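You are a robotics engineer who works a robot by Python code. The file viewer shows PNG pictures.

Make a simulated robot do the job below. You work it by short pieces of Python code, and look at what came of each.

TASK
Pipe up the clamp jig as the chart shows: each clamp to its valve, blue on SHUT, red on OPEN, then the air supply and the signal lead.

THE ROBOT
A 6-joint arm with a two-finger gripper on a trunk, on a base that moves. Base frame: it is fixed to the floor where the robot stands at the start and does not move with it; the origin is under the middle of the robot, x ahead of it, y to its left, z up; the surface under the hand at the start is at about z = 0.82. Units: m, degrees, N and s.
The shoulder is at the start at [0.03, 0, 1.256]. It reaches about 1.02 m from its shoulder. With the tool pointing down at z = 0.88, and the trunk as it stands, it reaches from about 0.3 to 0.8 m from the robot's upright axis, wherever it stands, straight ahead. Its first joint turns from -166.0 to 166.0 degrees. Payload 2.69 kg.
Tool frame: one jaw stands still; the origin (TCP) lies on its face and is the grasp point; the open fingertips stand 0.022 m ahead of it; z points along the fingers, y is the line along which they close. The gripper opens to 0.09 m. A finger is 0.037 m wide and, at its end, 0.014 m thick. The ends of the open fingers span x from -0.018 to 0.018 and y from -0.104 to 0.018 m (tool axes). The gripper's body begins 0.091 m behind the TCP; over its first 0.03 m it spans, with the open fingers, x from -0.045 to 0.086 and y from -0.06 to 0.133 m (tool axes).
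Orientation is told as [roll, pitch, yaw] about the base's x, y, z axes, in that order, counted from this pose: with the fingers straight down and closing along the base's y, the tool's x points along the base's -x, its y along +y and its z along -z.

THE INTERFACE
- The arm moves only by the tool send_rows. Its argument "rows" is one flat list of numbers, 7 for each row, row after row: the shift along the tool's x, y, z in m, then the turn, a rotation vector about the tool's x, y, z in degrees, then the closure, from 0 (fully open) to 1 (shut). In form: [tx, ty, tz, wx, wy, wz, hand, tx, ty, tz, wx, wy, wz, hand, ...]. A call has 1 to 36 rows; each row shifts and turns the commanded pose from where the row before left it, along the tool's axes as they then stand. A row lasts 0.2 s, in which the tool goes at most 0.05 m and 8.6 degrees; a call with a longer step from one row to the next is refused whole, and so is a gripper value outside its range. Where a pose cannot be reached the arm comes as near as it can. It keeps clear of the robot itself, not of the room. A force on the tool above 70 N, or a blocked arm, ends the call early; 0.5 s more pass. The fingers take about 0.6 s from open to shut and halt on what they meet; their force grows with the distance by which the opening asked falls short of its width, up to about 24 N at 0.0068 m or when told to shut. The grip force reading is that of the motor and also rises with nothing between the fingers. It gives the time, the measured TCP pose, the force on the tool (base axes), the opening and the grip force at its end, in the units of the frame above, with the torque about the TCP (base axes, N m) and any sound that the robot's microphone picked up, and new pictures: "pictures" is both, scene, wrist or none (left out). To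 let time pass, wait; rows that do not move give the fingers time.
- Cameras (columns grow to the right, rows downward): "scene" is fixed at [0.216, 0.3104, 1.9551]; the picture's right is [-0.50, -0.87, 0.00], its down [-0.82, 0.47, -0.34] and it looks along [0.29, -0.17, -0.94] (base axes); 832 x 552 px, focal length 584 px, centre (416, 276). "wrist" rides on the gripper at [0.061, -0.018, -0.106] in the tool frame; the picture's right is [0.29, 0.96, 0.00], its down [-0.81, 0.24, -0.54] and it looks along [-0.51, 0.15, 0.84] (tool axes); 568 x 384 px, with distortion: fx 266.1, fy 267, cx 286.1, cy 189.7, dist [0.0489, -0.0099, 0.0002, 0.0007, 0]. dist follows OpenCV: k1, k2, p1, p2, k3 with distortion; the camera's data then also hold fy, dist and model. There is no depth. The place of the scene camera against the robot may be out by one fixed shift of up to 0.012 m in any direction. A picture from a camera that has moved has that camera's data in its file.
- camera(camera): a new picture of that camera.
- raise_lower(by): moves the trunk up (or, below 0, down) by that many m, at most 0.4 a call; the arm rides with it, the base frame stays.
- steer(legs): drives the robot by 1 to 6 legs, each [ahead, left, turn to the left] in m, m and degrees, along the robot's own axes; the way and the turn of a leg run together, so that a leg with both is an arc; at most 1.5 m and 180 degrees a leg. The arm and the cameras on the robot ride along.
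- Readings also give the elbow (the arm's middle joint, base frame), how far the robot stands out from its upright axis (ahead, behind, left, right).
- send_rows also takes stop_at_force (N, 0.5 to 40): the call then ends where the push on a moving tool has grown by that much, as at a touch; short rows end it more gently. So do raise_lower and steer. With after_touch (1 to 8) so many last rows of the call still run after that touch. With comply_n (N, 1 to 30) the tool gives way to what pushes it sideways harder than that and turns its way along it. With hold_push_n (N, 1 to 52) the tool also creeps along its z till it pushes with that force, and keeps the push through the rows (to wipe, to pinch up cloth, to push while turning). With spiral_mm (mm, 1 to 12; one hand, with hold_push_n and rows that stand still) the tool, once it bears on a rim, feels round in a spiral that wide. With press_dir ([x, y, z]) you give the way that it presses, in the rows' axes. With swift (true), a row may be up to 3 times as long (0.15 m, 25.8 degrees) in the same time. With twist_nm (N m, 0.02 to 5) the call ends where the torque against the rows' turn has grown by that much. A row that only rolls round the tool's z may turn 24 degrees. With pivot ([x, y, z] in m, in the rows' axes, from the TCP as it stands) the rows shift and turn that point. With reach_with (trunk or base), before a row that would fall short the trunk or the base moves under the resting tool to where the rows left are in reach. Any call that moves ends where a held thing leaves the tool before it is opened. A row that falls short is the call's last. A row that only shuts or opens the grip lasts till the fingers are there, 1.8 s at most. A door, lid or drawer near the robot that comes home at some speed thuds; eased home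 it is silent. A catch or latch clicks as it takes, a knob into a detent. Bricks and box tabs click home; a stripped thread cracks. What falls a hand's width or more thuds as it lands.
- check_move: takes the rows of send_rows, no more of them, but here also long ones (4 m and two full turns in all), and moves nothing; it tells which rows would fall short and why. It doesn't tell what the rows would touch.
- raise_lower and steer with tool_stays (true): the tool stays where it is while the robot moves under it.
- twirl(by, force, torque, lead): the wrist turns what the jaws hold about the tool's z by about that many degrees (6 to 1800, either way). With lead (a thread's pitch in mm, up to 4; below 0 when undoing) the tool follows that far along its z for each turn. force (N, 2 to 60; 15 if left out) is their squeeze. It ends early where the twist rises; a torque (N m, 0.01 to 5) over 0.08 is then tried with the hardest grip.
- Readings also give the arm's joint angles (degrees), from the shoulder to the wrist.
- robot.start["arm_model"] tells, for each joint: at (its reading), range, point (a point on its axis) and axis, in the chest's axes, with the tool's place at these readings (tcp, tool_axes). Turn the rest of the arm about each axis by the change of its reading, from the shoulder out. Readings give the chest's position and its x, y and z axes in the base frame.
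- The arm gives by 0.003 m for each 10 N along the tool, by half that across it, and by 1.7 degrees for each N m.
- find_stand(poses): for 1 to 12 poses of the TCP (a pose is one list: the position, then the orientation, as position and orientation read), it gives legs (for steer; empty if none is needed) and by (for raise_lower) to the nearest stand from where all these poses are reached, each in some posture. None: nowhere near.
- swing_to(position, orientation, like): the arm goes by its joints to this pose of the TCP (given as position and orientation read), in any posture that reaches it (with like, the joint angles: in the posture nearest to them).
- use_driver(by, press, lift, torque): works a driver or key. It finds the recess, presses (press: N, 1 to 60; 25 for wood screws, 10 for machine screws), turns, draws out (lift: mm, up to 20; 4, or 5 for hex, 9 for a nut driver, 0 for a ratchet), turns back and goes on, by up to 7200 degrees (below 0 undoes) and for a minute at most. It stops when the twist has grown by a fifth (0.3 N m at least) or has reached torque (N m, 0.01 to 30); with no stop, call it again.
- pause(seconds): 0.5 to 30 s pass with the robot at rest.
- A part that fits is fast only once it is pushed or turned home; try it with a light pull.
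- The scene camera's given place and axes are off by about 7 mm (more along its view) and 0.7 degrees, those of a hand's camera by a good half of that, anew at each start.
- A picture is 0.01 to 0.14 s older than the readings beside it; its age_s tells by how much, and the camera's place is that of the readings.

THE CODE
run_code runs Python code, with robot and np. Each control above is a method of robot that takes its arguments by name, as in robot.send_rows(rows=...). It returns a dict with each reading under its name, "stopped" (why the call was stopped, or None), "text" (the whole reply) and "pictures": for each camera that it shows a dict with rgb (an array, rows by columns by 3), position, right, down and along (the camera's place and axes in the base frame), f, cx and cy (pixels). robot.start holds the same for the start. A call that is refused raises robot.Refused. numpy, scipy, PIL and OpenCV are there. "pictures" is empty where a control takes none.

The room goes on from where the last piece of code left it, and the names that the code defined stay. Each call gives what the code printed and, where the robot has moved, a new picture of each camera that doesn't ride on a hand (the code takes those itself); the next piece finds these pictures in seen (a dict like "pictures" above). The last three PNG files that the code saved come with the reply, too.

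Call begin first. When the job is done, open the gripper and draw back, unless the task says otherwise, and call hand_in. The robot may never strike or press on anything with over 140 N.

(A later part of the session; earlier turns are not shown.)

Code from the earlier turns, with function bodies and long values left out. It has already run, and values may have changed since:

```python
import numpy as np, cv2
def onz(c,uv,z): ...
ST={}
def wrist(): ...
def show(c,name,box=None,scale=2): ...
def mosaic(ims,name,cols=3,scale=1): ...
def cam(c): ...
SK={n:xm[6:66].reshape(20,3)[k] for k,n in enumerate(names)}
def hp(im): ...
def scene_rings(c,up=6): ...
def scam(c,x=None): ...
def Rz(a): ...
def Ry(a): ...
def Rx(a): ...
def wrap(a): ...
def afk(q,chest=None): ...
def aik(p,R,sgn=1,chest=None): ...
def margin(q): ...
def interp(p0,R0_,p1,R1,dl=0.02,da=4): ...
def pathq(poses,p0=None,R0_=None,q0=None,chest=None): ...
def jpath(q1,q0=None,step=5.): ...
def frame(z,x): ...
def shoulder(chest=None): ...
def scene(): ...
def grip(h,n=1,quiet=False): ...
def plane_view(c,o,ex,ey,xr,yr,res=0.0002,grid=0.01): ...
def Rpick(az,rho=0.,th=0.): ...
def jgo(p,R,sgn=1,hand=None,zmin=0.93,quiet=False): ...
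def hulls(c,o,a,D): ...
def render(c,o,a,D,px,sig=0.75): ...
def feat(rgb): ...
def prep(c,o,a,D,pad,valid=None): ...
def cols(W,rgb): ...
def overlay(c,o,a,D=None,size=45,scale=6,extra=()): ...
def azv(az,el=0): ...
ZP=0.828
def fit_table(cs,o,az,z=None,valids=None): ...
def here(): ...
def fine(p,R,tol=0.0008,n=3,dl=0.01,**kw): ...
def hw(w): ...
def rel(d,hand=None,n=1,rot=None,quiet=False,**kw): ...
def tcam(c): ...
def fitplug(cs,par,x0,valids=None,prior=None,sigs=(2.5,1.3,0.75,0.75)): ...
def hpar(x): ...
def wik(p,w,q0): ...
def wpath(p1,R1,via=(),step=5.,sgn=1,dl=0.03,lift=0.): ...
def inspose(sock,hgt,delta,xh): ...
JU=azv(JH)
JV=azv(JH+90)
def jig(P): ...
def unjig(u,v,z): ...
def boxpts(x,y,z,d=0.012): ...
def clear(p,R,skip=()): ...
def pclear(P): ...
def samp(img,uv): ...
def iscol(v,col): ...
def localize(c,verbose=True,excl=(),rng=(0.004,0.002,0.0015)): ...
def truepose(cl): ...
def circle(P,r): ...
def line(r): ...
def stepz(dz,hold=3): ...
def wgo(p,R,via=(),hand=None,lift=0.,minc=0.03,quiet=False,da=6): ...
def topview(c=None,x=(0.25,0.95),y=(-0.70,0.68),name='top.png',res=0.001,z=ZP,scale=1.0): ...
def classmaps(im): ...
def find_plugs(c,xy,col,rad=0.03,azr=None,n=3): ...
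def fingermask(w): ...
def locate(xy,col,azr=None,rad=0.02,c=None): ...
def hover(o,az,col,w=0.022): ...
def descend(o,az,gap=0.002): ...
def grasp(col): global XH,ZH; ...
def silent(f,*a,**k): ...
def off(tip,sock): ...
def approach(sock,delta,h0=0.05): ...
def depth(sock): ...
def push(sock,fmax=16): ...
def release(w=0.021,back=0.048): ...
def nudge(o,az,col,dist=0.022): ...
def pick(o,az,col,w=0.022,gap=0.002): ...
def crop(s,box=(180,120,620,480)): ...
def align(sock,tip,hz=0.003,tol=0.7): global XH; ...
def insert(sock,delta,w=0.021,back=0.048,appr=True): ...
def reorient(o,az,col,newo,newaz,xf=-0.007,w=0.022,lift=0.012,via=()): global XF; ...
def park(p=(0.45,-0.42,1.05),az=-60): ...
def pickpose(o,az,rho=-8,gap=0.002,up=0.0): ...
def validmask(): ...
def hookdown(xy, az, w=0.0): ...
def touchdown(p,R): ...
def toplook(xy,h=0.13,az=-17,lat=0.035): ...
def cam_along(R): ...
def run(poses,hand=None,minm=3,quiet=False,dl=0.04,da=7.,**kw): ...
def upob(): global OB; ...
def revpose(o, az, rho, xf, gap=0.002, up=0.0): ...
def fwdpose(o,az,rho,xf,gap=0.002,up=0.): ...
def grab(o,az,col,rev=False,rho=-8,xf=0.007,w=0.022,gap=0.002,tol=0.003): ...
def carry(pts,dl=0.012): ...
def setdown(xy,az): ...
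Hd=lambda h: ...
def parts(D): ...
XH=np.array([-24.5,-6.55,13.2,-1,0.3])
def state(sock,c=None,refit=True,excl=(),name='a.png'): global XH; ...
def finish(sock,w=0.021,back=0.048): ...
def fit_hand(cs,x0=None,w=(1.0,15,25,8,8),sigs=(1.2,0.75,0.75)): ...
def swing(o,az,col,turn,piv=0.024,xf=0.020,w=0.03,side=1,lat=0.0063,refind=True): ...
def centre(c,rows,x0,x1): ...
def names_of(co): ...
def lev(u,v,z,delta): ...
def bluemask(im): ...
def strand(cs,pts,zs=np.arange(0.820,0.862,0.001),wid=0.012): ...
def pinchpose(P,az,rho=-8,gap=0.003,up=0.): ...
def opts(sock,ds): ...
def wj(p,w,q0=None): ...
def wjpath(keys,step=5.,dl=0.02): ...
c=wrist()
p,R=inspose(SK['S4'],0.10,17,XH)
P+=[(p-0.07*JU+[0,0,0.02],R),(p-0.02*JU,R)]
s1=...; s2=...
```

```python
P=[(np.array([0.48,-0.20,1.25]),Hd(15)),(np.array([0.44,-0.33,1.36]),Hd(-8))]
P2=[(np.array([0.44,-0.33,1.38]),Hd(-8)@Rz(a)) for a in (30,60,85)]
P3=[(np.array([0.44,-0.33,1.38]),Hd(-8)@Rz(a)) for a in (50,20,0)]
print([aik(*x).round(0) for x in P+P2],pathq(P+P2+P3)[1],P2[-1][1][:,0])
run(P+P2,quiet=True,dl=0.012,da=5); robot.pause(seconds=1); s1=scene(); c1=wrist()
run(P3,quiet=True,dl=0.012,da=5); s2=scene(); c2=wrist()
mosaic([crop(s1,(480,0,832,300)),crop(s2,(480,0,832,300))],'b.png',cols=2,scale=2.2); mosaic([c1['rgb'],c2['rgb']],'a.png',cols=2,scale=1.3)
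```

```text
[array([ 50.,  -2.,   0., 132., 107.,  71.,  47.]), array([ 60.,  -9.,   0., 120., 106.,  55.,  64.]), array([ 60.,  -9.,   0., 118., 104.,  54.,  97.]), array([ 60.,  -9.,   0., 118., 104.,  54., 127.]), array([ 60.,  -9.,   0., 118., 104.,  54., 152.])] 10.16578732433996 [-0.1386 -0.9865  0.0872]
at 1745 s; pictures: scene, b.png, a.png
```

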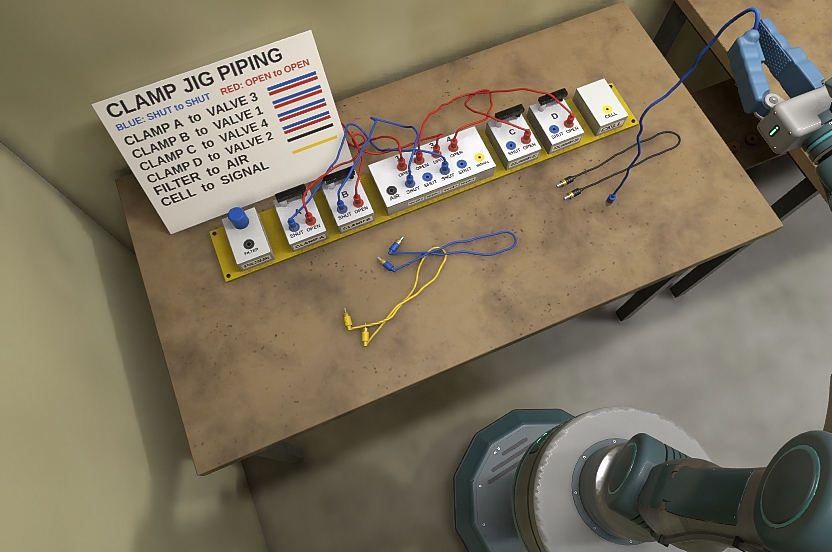

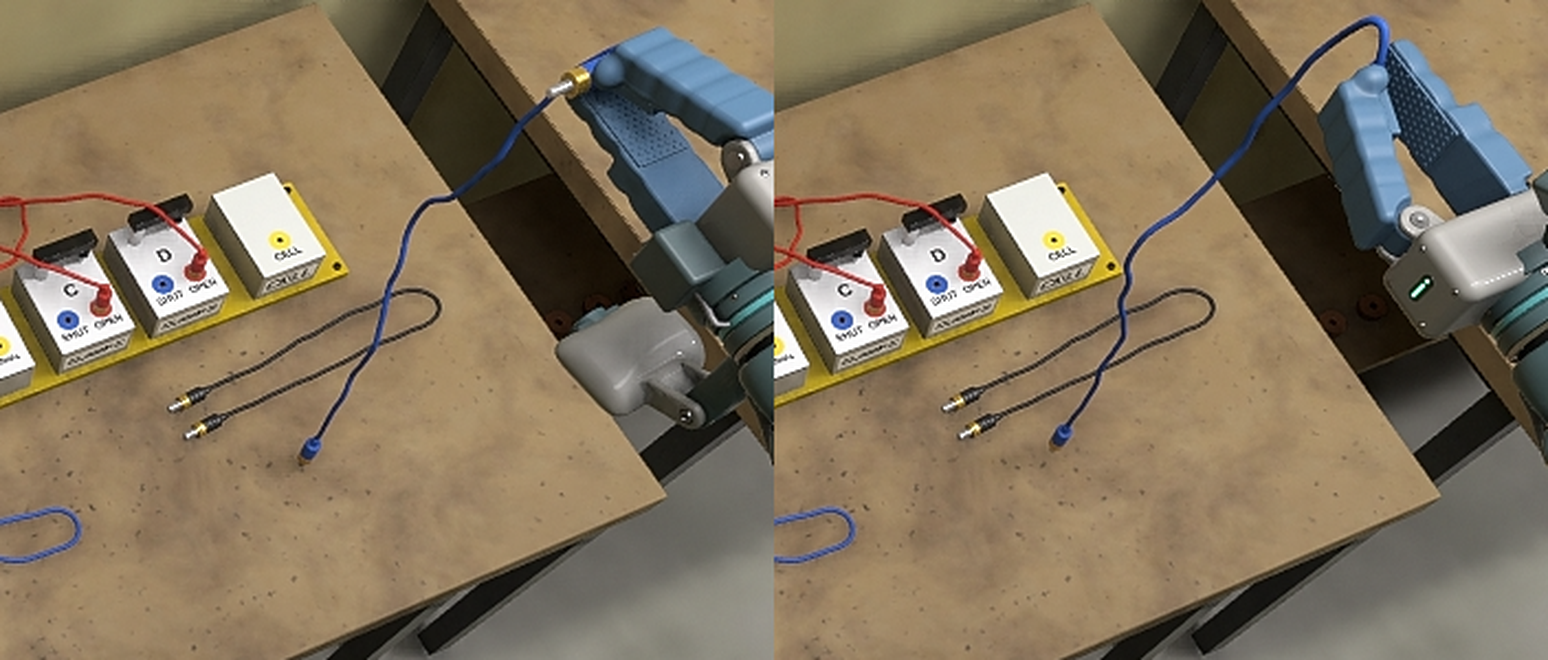

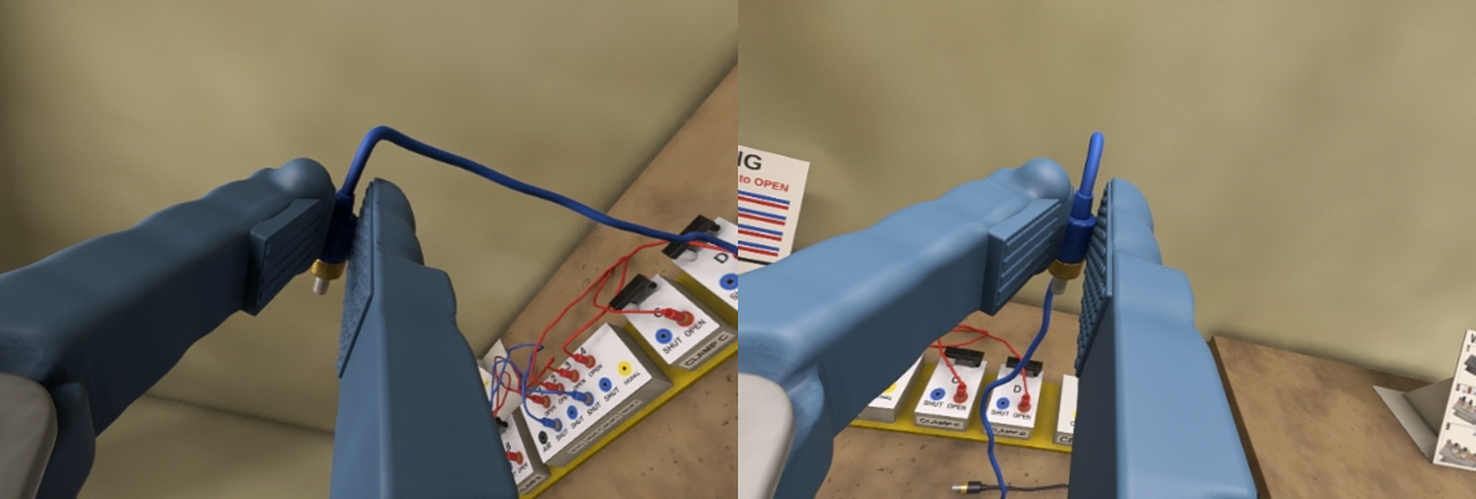

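```python
opts('CS',(-40,-35,-30,-26))
keys=[((0.43,-0.36,1.37),(5,90,150)),((0.41,-0.42,1.37),(0,82,-125))]
P=wjpath(keys); print(pclear(P),pathq(P)[1],len(P),P[-1][1].round(2))
run(P,quiet=True,da=6); s1=scene()
P=[(np.array([0.42,-0.30,1.22]),Rpick(85,-8)),(np.array([0.44,-0.14,1.02]),Rpick(85,-8)),(np.array([0.46,-0.02,0.885]),Rpick(85,-8))]
print([aik(*x).round(0) for x in P],pathq(P)[1])
run(P,quiet=True,dl=0.015); s2=scene()
mosaic([crop(s1,(430,40,832,340)),crop(s2,(430,40,832,340))],'b.png',cols=2,scale=2); show(wrist(),'a.png',scale=1.5)
```

```text
CS -40 [   5.   57.    0.  106. -136.   77.  -13.] 28.2 29.1 (np.float64(0.0029), ('fing', 6)) (np.float64(0.0184), ('body', 0))
CS -35 [   7.   56.    0.  109. -143.   77.  -10.] 20.9 21.7 (np.float64(0.0012), ('fing', 6)) (np.float64(0.0276), ('body', 0))
CS -30 [   9.   55.    0.  111. -151.   78.   -8.] 13.4 14.1 (np.float64(0.0006), ('fing', 6)) (np.float64(0.0285), ('body', 'table'))
CS -26 [  11.   55.    0.  112. -157.   78.   -6.] 7.3 7.9 (np.float64(0.0003), ('fing', 6)) (np.float64(0.0285), ('body', 'table'))
(np.float64(0.4984), ('fing', 10)) 21.999959325763683 76 [[-0.25 -0.93  0.28]
 [-0.94  0.16 -0.31]
 [ 0.24 -0.34 -0.91]]
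[array([  35.,   15.,    0.,   79.,   -4.,   94., -120.]), array([  17.,   14.,    0.,  112.,   -2.,   63., -101.]), array([  2.,  26.,   0., 119.,   0.,  44., -88.])] 21.19331602463886
at 1775 s; pictures: scene, b.png, a.png
```

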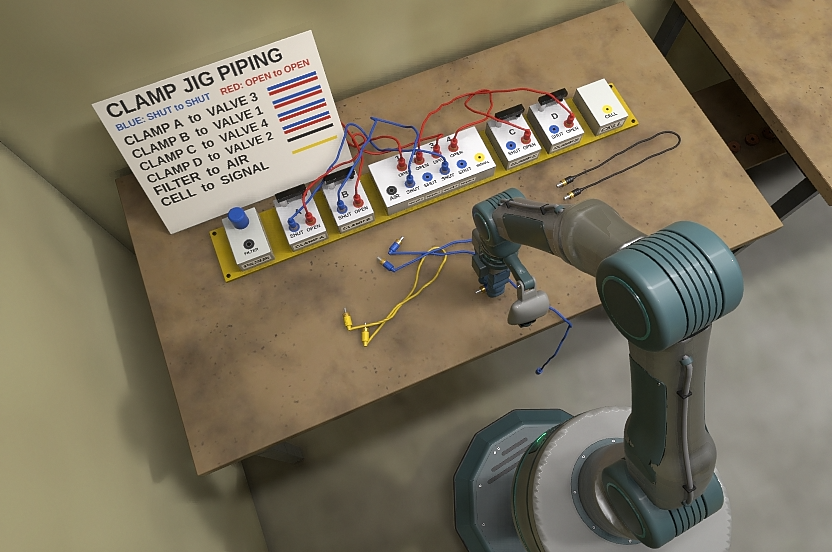

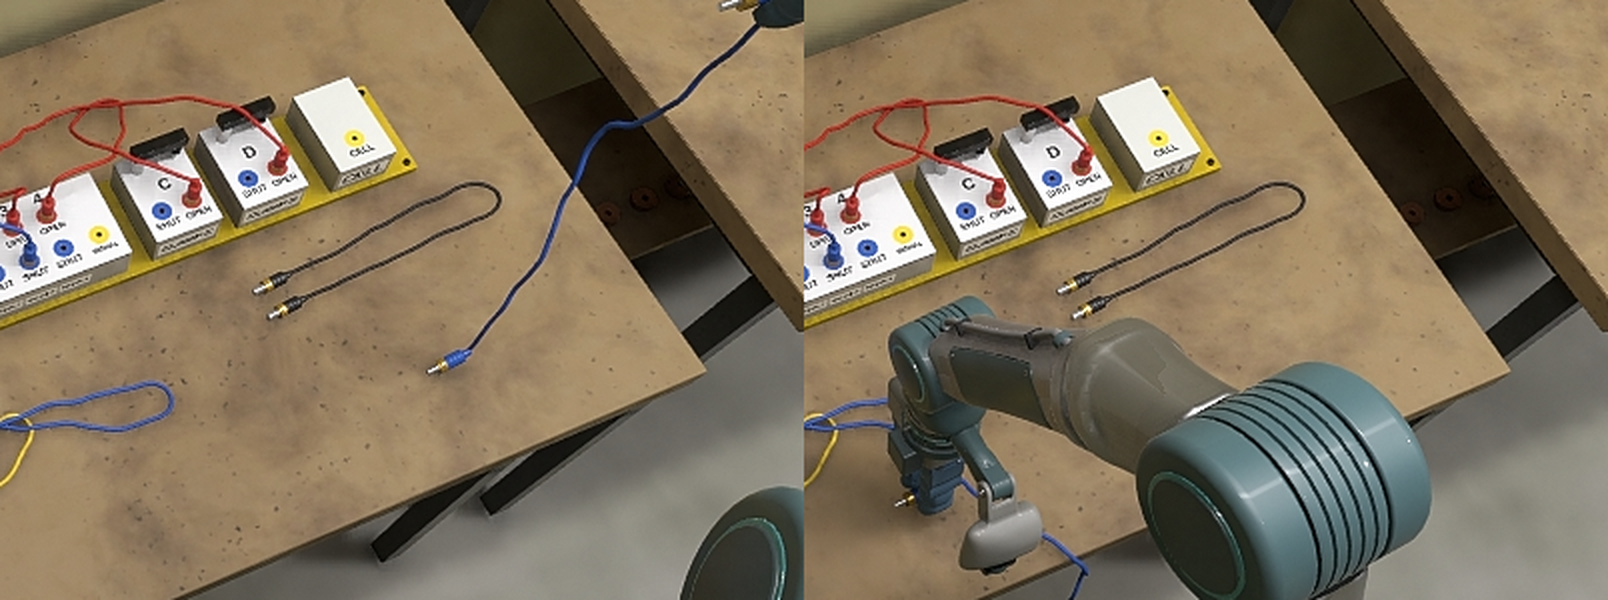

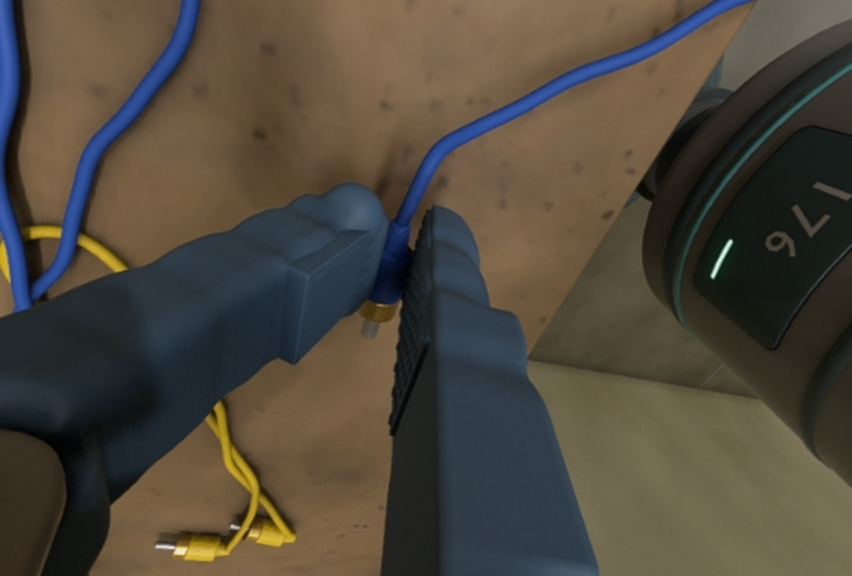

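```python
P=[(np.array([0.54,-0.08,1.05]),Rpick(80,-8)),(np.array([0.56,-0.15,1.25]),Rpick(70,-8))]
print([aik(*x).round(0) for x in P],pathq(P)[1])
run(P,quiet=True,dl=0.015); s1=scene()
p=np.array([0.52,-0.38,1.33]); R=Hd(-75); print(aik(p,R).round(0))
P,Q=wpath(p,R,dl=0.015); print(pclear(P),pathq(P)[1])
for k in range(0,len(P),3): print(P[k][0].round(2),'cable dir',P[k][1][:,0].round(2),'down in tool',(-P[k][1][2]).round(2),Q[k].round(0))
run(P,quiet=True,da=6); robot.pause(seconds=1); s2=scene()
mosaic([crop(s1,(430,0,832,340)),crop(s2,(430,0,832,340))],'b.png',cols=2,scale=2); show(wrist(),'a.png',scale=1.5)
```

```text
[array([  9.,  23.,   0.,  93.,   0.,  72., -89.]), array([ 16.,  26.,   0.,  57.,   1., 105., -86.])] 9.953786230169584
[  19.    8.    0.  107. -106.   59.  -61.]
(np.float64(0.3331), ('fing', 3)) 12.058222516627254
[ 0.56 -0.16  1.25] cable dir [-0.35 -0.93  0.08] down in tool [-0.08 -0.1   0.99] [ 15.  24.   0.  60.  -4. 102. -85.]
[ 0.55 -0.19  1.26] cable dir [-0.36 -0.88  0.32] down in tool [-0.32  0.03  0.95] [ 12.  21.   0.  65. -19.  96. -81.]
[ 0.55 -0.22  1.27] cable dir [-0.35 -0.77  0.53] down in tool [-0.53  0.13  0.84] [ 10.  18.   0.  71. -33.  90. -78.]
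[ 0.54 -0.25  1.28] cable dir [-0.3  -0.63  0.71] down in tool [-0.71  0.19  0.68] [  8.  16.   0.  79. -48.  84. -75.]
[ 0.54 -0.29  1.29] cable dir [-0.24 -0.47  0.85] down in tool [-0.85  0.21  0.49] [  8.  13.   0.  87. -62.  78. -71.]
[ 0.53 -0.32  1.31] cable dir [-0.16 -0.31  0.94] down in tool [-0.94  0.17  0.3 ] [ 10.  11.   0.  95. -77.  72. -68.]
[ 0.53 -0.35  1.32] cable dir [-0.08 -0.15  0.99] down in tool [-0.99  0.1   0.13] [ 14.   9.   0. 102. -91.  66. -64.]
[ 0.52 -0.38  1.33] cable dir [0. 0. 1.] down in tool [-1. -0. -0.] [  19.    8.    0.  107. -106.   59.  -61.]
at 1791 s; pictures: scene, b.png, a.png
```

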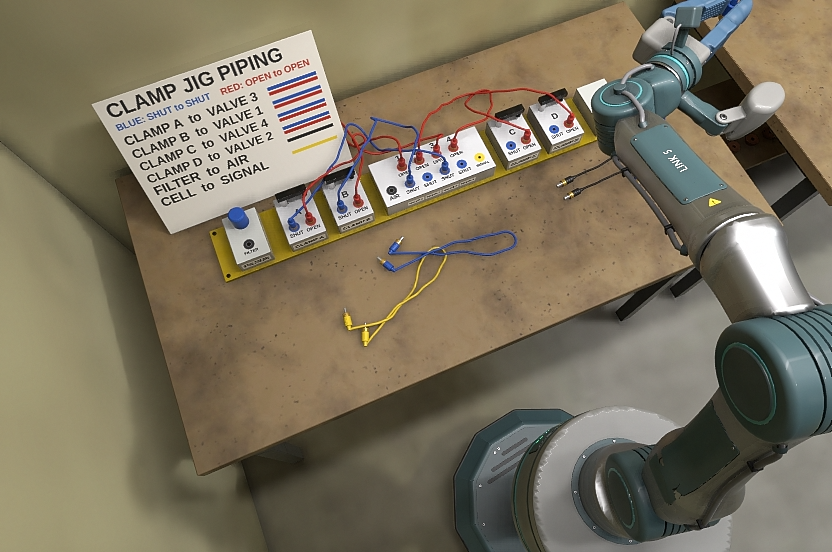

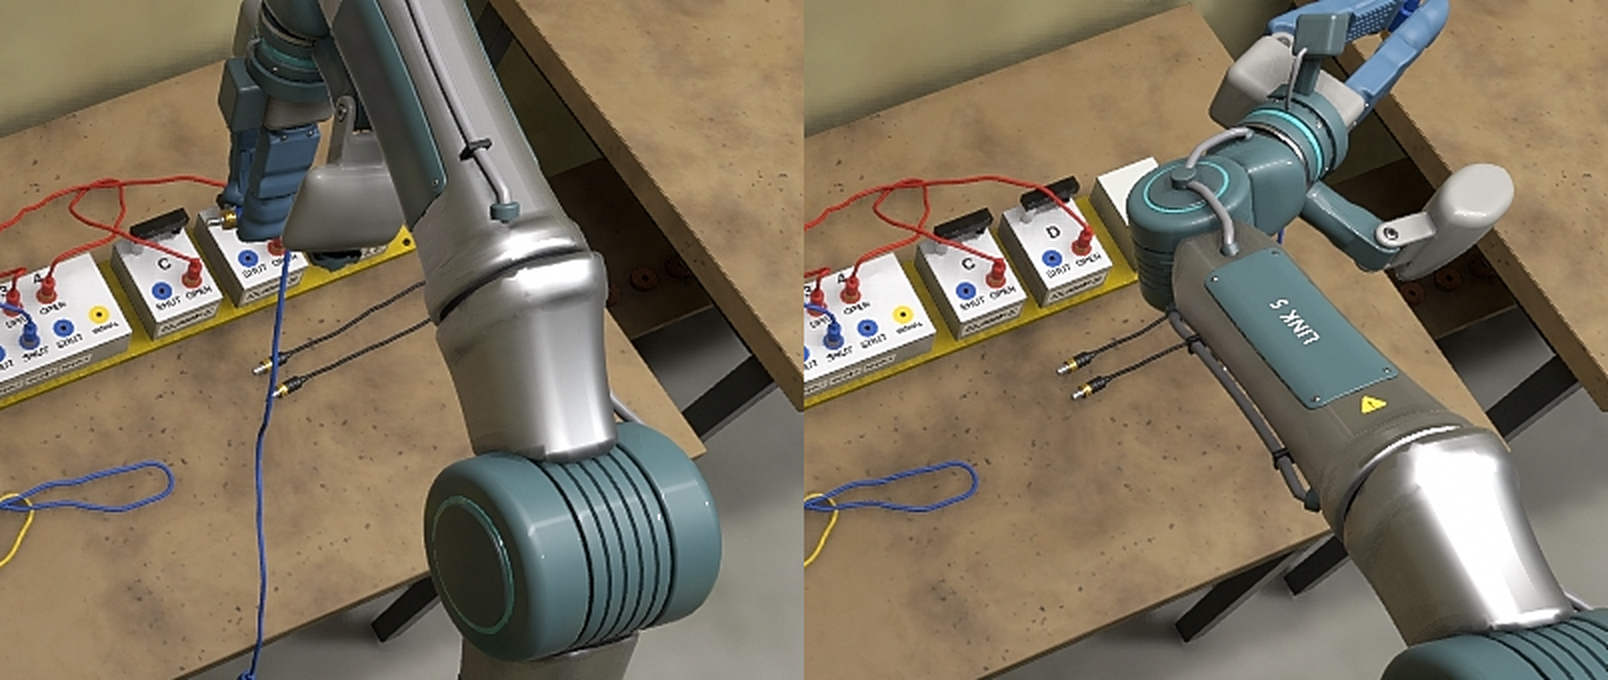

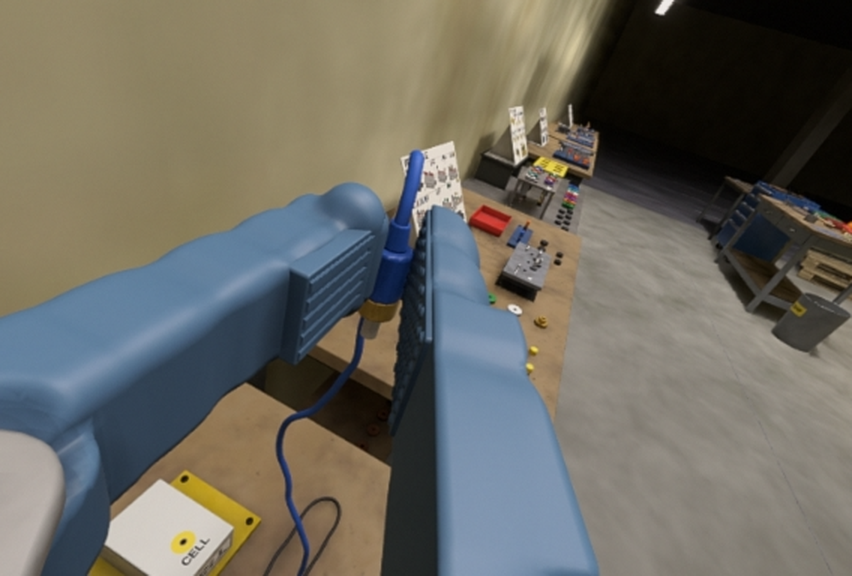

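```python
P=[(np.array([0.49,-0.38,1.33]),Hd(-85)),(np.array([0.50,-0.28,1.18]),Hd(-88)),(np.array([0.52,-0.17,1.02]),Hd(-88))]
print([aik(*x).round(0) for x in P],pathq(P)[1],[clear(*x) for x in P])
run(P[:2],quiet=True,dl=0.012); s1=scene(); c1=wrist()
run(P[2:],quiet=True,dl=0.012); s2=scene(); c2=wrist()
mosaic([crop(s1,(430,40,832,340)),crop(s2,(430,40,832,340))],'b.png',cols=2,scale=2); mosaic([c1['rgb'],c2['rgb']],'a.png',cols=2,scale=1.3)
```

```text
[array([  18.,    9.,    0.,  105., -100.,   69.,  -64.]), array([  5.,  20.,   0., 116., -95.,  85., -44.]), array([ -9.,  40.,   0., 115., -84.,  93., -25.])] 22.146074616763485 [(np.float64(0.3865), ('body', 3)), (np.float64(0.2867), ('fing', 6)), (np.float64(0.1515), ('body', 'table'))]
at 1801 s; pictures: scene, b.png, a.png
```

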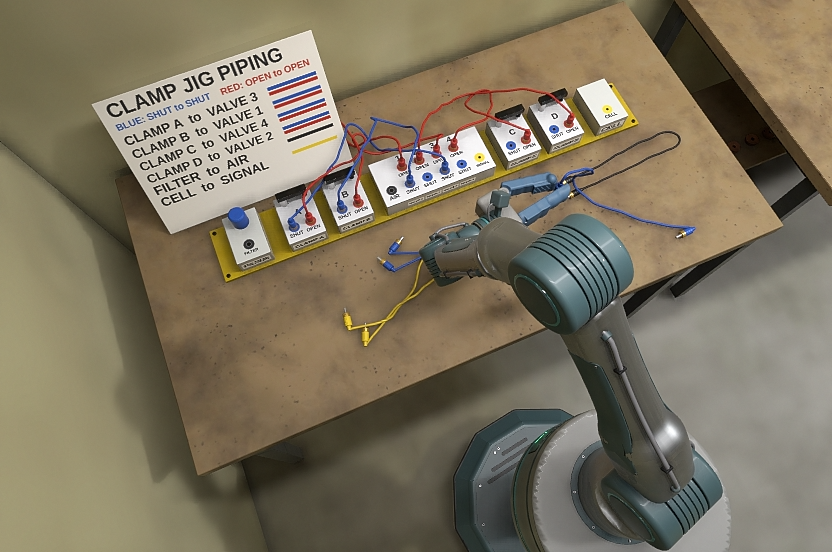

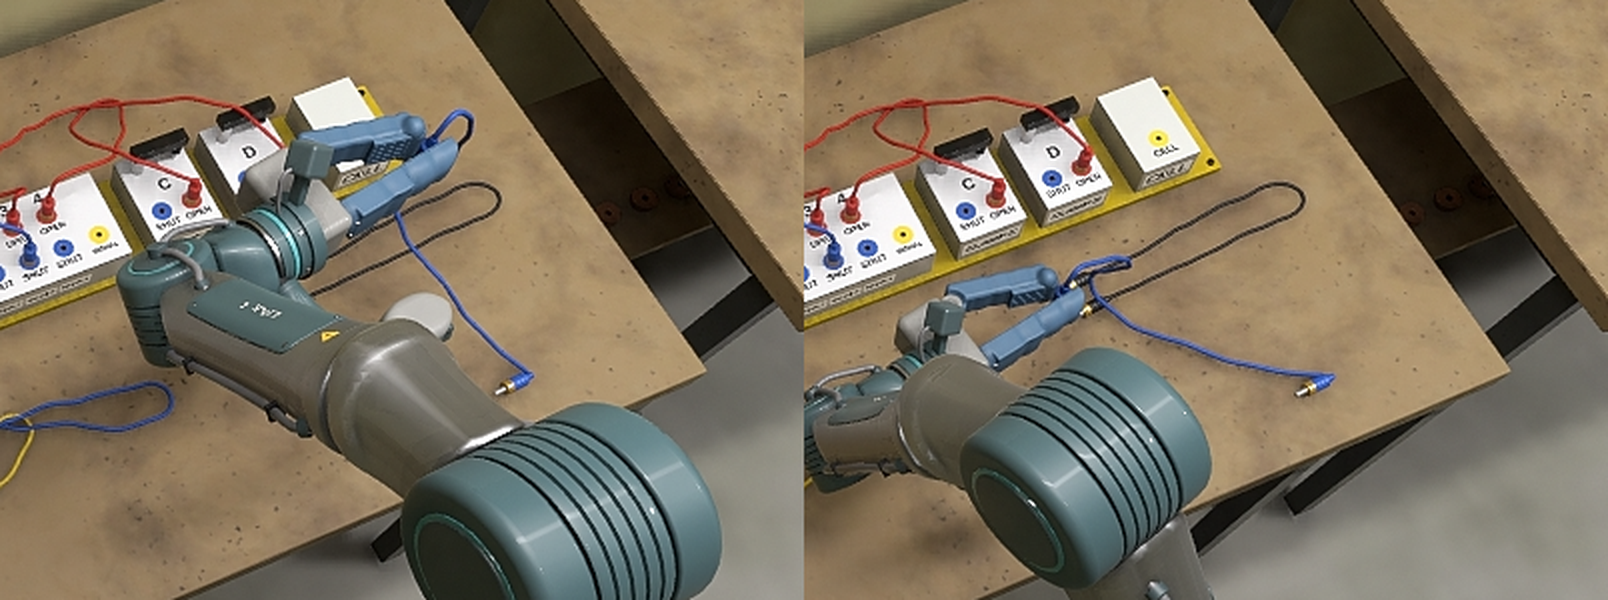

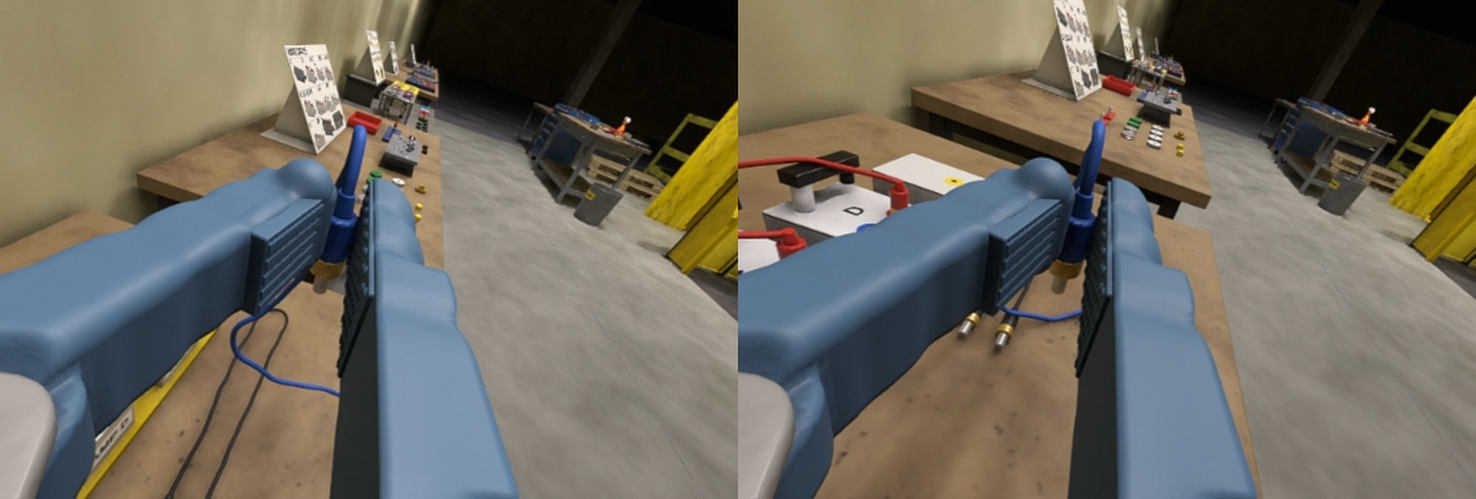

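```python
p,R=inspose(SK['CS'],0.07,-36,XH)
P=[(np.array([0.62,-0.19,1.0]),Hd(-75)),(p-0.035*JU+[0,0,0.01],Rz(-12)@R),(p-0.005*JU,R)]
print([aik(*x).round(0) for x in P],pathq(P)[1],[clear(*x) for x in P])
run(P[:2],quiet=True,dl=0.01,da=4); s1=scene(); c1=wrist()
run(P[2:],quiet=True,dl=0.01,da=4); s2=scene(); c2=wrist()
mosaic([crop(s1,(430,60,732,280)),crop(s2,(430,60,732,280))],'b.png',cols=2,scale=2.6); mosaic([c1['rgb'],c2['rgb']],'a.png',cols=2,scale=1.3)
```

```text
[array([ -5.,  45.,   0., 107., -99.,  85., -28.]), array([   2.,   45.,    0.,  113., -124.,   77.,  -18.]), array([   6.,   46.,    0.,  113., -141.,   74.,  -13.])] 23.14372782724101 [(np.float64(0.0952), ('body', 13)), (np.float64(0.0594), ('fing', 6)), (np.float64(0.0396), ('fing', 2))]
at 1808 s; pictures: scene, b.png, a.png
```

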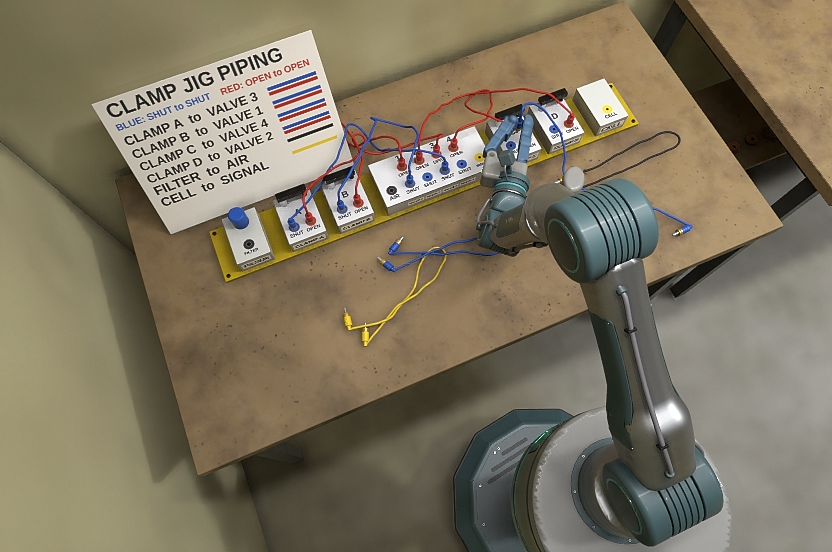

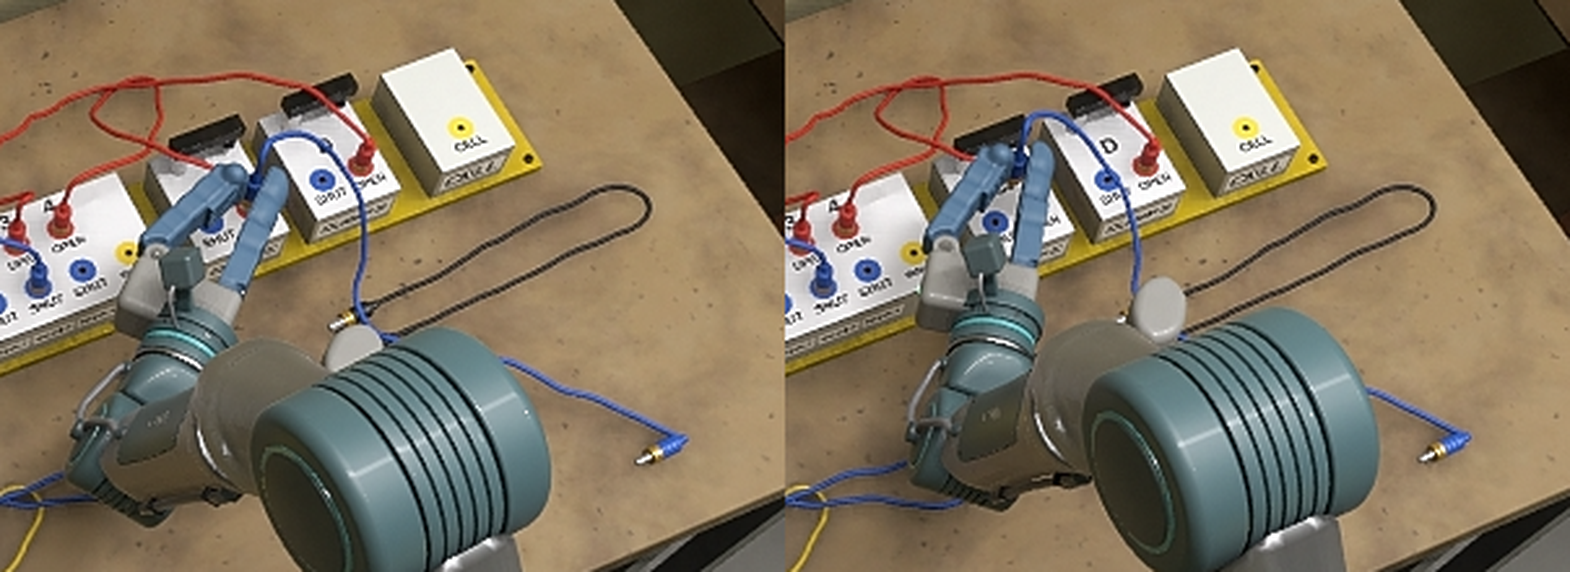

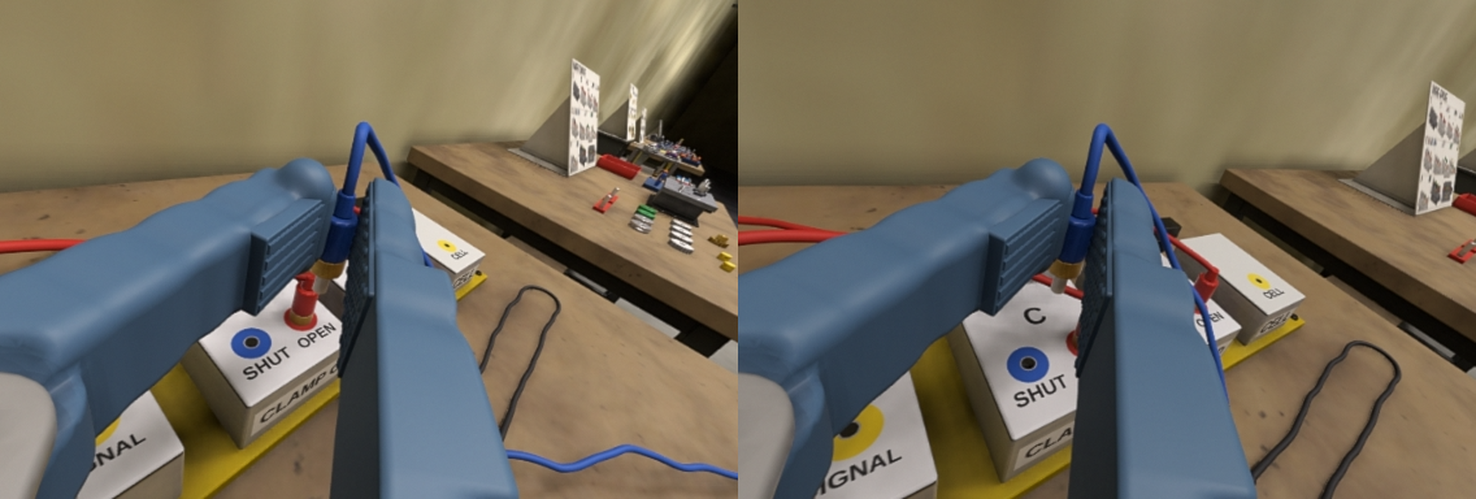

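```python
ok=insert('CS',-34); upob()
```

```text
loc [ 0.7  -0.59 -0.43 -0.09  0.01 -0.18  0.09] rms 0.2 {'CS': 40, 'DS': 48, 'DO': 15, 'CELL': 48}
hand [-26.18  -6.42  16.32  -1.36   0.23] 0.2
tip-sock (u,v,z) mm [1.39 0.23 6.21] axis [0.8 1. ]
align [-0.14  0.17  3.38] [-25.9  -6.5  15.9  -1.3   0.3] [-0.1, -0.1, -0.7]
t 1814.2 p [0.6915, -0.2207, 0.9106] F [-1.0, 0.2, 2.7] T [-0.03, -0.03, 0.02] w 0.0099 ["stopped in row 8: the force on the tool changed by as much as was asked; the commanded pose now lies on the row's line, as far along as the tool got"]
entered [-0.68  0.74 -0.37] [-1.0, 0.2, 2.7]
entered [-0.75  0.79 -0.37] [0.08, 0.6, 6.54]
NOT SEATED
at 1815 s; pictures: scene, a.png, b.png
```

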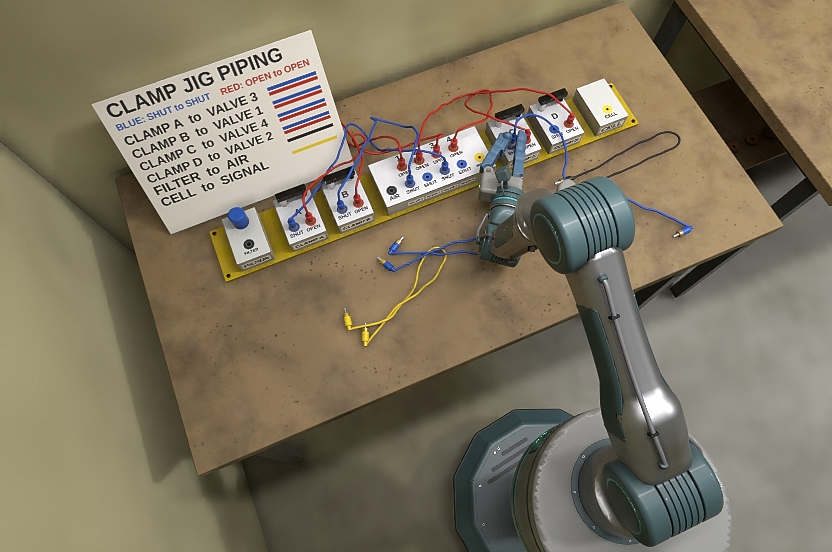

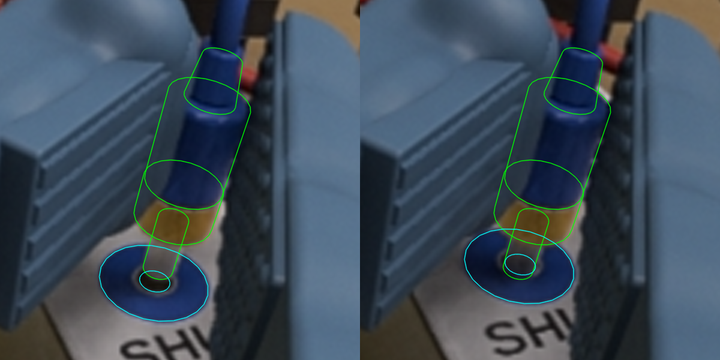

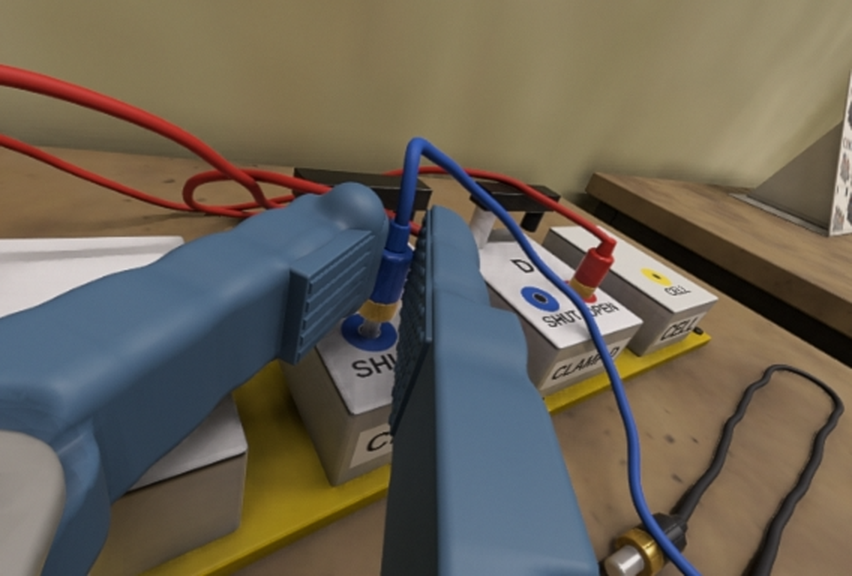

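```python
silent(stepz,0.004,1); d=depth('CS'); print(d,ST['r']['force'])
for i in range(3):
    e=-(d[0]-0.35)*JU-(d[1]+0.2)*JV
    if np.linalg.norm(e)<0.45: break
    rel(e/1000*0.8,n=2,quiet=True); d=depth('CS'); print(d,ST['r']['force'])
show(ST['ov'],'c.png',scale=0.6)
finish('CS')
```

```text
[-0.7756  0.6375  0.8107] [-0.7, 0.6, 0.3]
[-0.5799  0.5477  1.4194] [-0.6, 0.8, 0.1]
[ 0.244  -0.5844  1.2237] [0.3, 0.8, 0.3]
entered [ 1.46 -0.7  -4.81] [-1.2, 1.0, 4.9]
['heard: snap'] at step 4
forces [4.34, 5.85, 7.92, 12.02, 9.24, 9.69, 14.37, 19.07] depth [  1.72  -0.75 -13.45] lateral F [-3.46, 0.87]
pull [15.14, 8.88, 4.02, -1.01, -4.37] depth [  1.66  -0.93 -13.62]
SEATED
at 1835 s; pictures: scene, c.png, a.png, b.png
```

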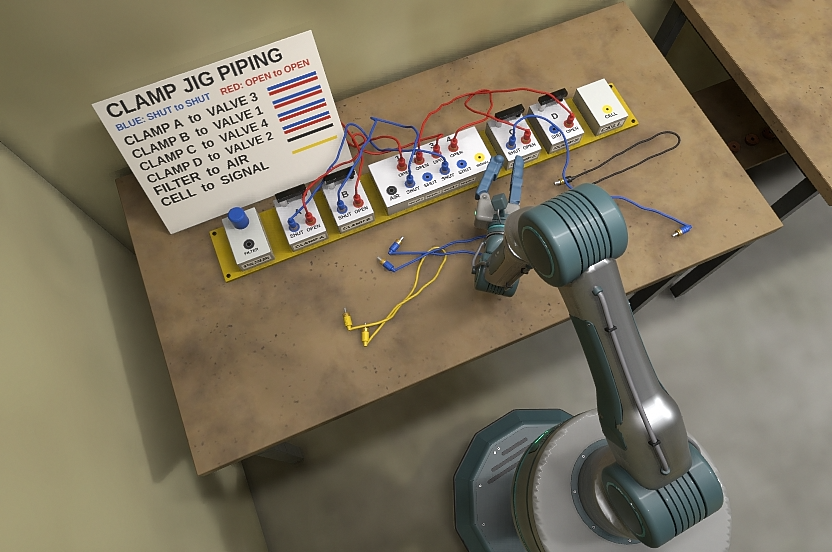

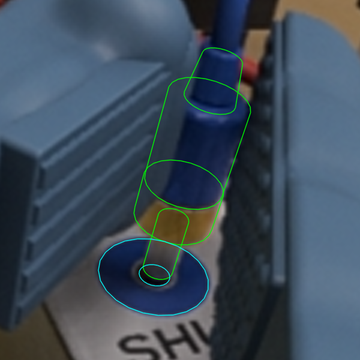

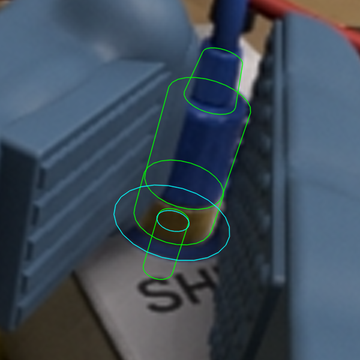

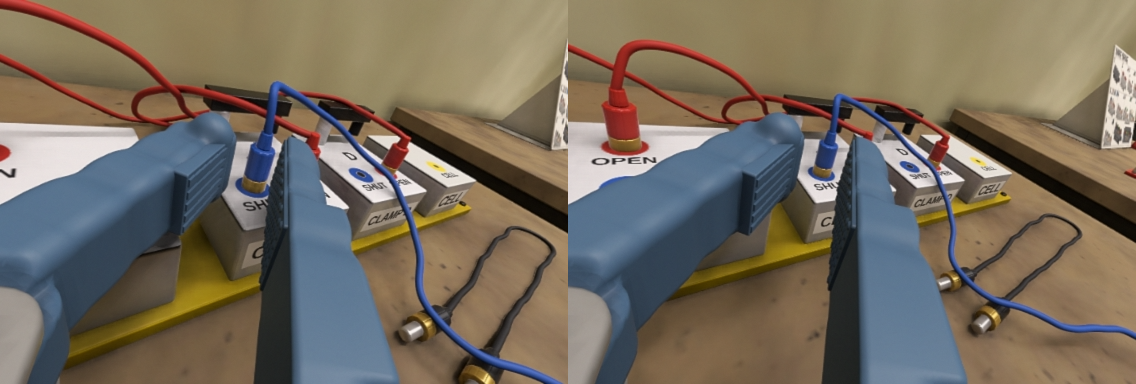

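```python
run([(ST['p']+[-0.04,0.02,0.14],ST['R'])],quiet=True)
s=scene(); f=find_plugs(s,(0.36,-0.43),'b',0.04); print(f)
p,R=toplook((0.37,-0.44),h=0.09,az=-70)
wgo(p,R,hand=hw(0.09),quiet=True,via=[(0.50,-0.30,1.12)]); c=wrist(); show(c,'a.png',scale=1.5)
topview(cam(c),x=(0.28,0.50),y=(-0.55,-0.30),res=0.0003,name='b.png')
print(find_plugs(cam(c),(0.36,-0.43),'b',0.04,n=2))
```

```text
[]
[(array([ 0.3692, -0.4313,  0.828 ]), 90.0, 1.62), (array([ 0.3804, -0.4362,  0.828 ]), 42.0, 1.06)]
at 1849 s; pictures: scene, a.png, b.png
```

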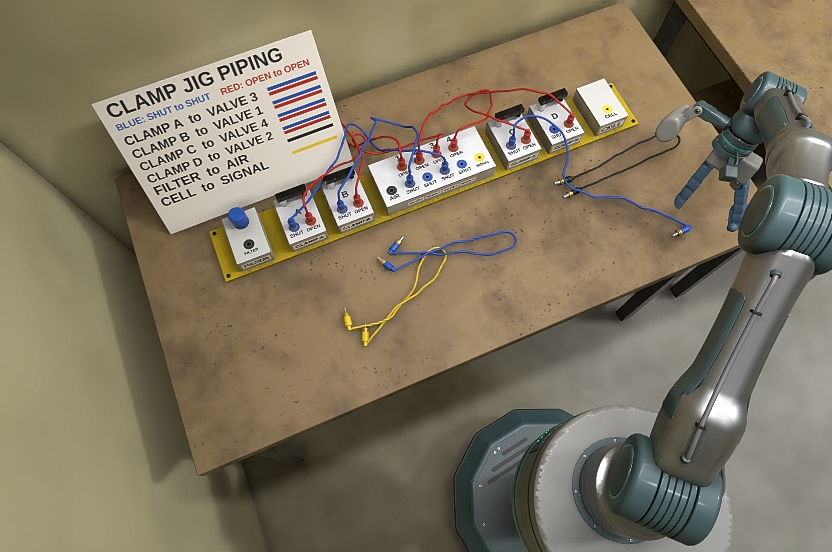

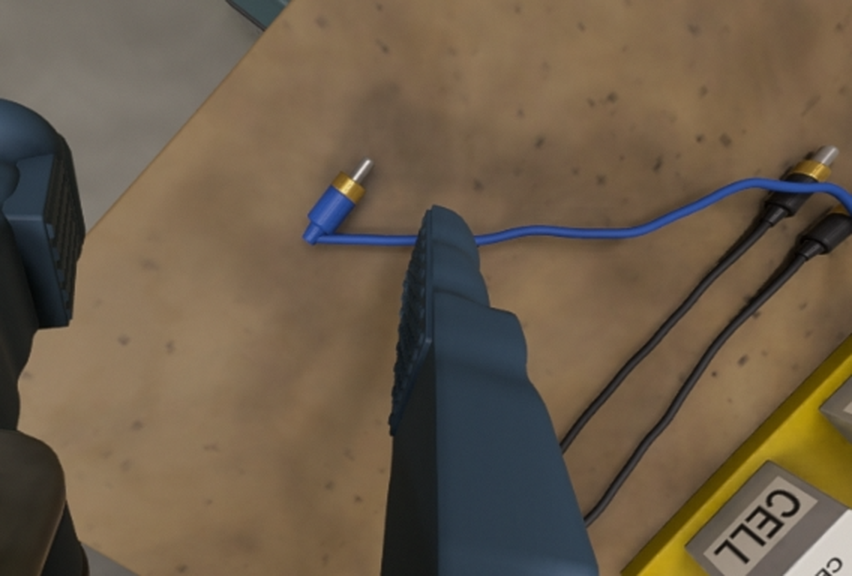

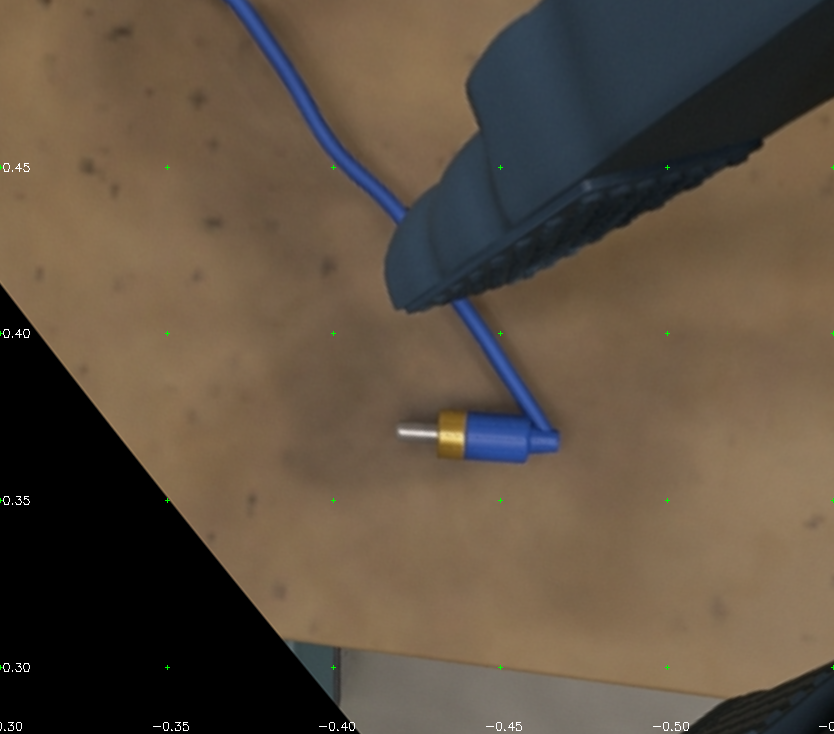

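```python
o,az=grab(np.array([0.3692,-0.4313]),88,'b',rev=True,rho=-8,xf=-0.001,w=0.022)
tail=o-0.034*azv(az); pts=[]
for t in np.linspace(0,1,8)[1:]:
    a=az+(216-az)*t; tl=tail+np.array([0.018,-0.012,0])*t; cpt=tl+0.034*azv(a); pts.append((cpt[0],cpt[1],a,0.012))
carry(pts,dl=0.008); setdown(pts[-1][:2],216)
c=wrist(); show(c,'b.png',scale=1.5)
print(find_plugs(cam(c),pts[-1][:2],'b',0.03,n=2))
```

```text
clear (np.float64(0.1025), ('body', 'table'))
plug [ 0.3702 -0.4327  0.828 ] 86.1 score 1.52 cost 0.17
touch mm -0.7
width 0.0113
set down at z 0.8432
[(array([ 0.359 , -0.4964,  0.828 ]), -144.0, 1.88), (array([ 0.3688, -0.5034,  0.828 ]), -102.0, 1.1)]
at 1872 s; pictures: scene, a.png, b.png
```

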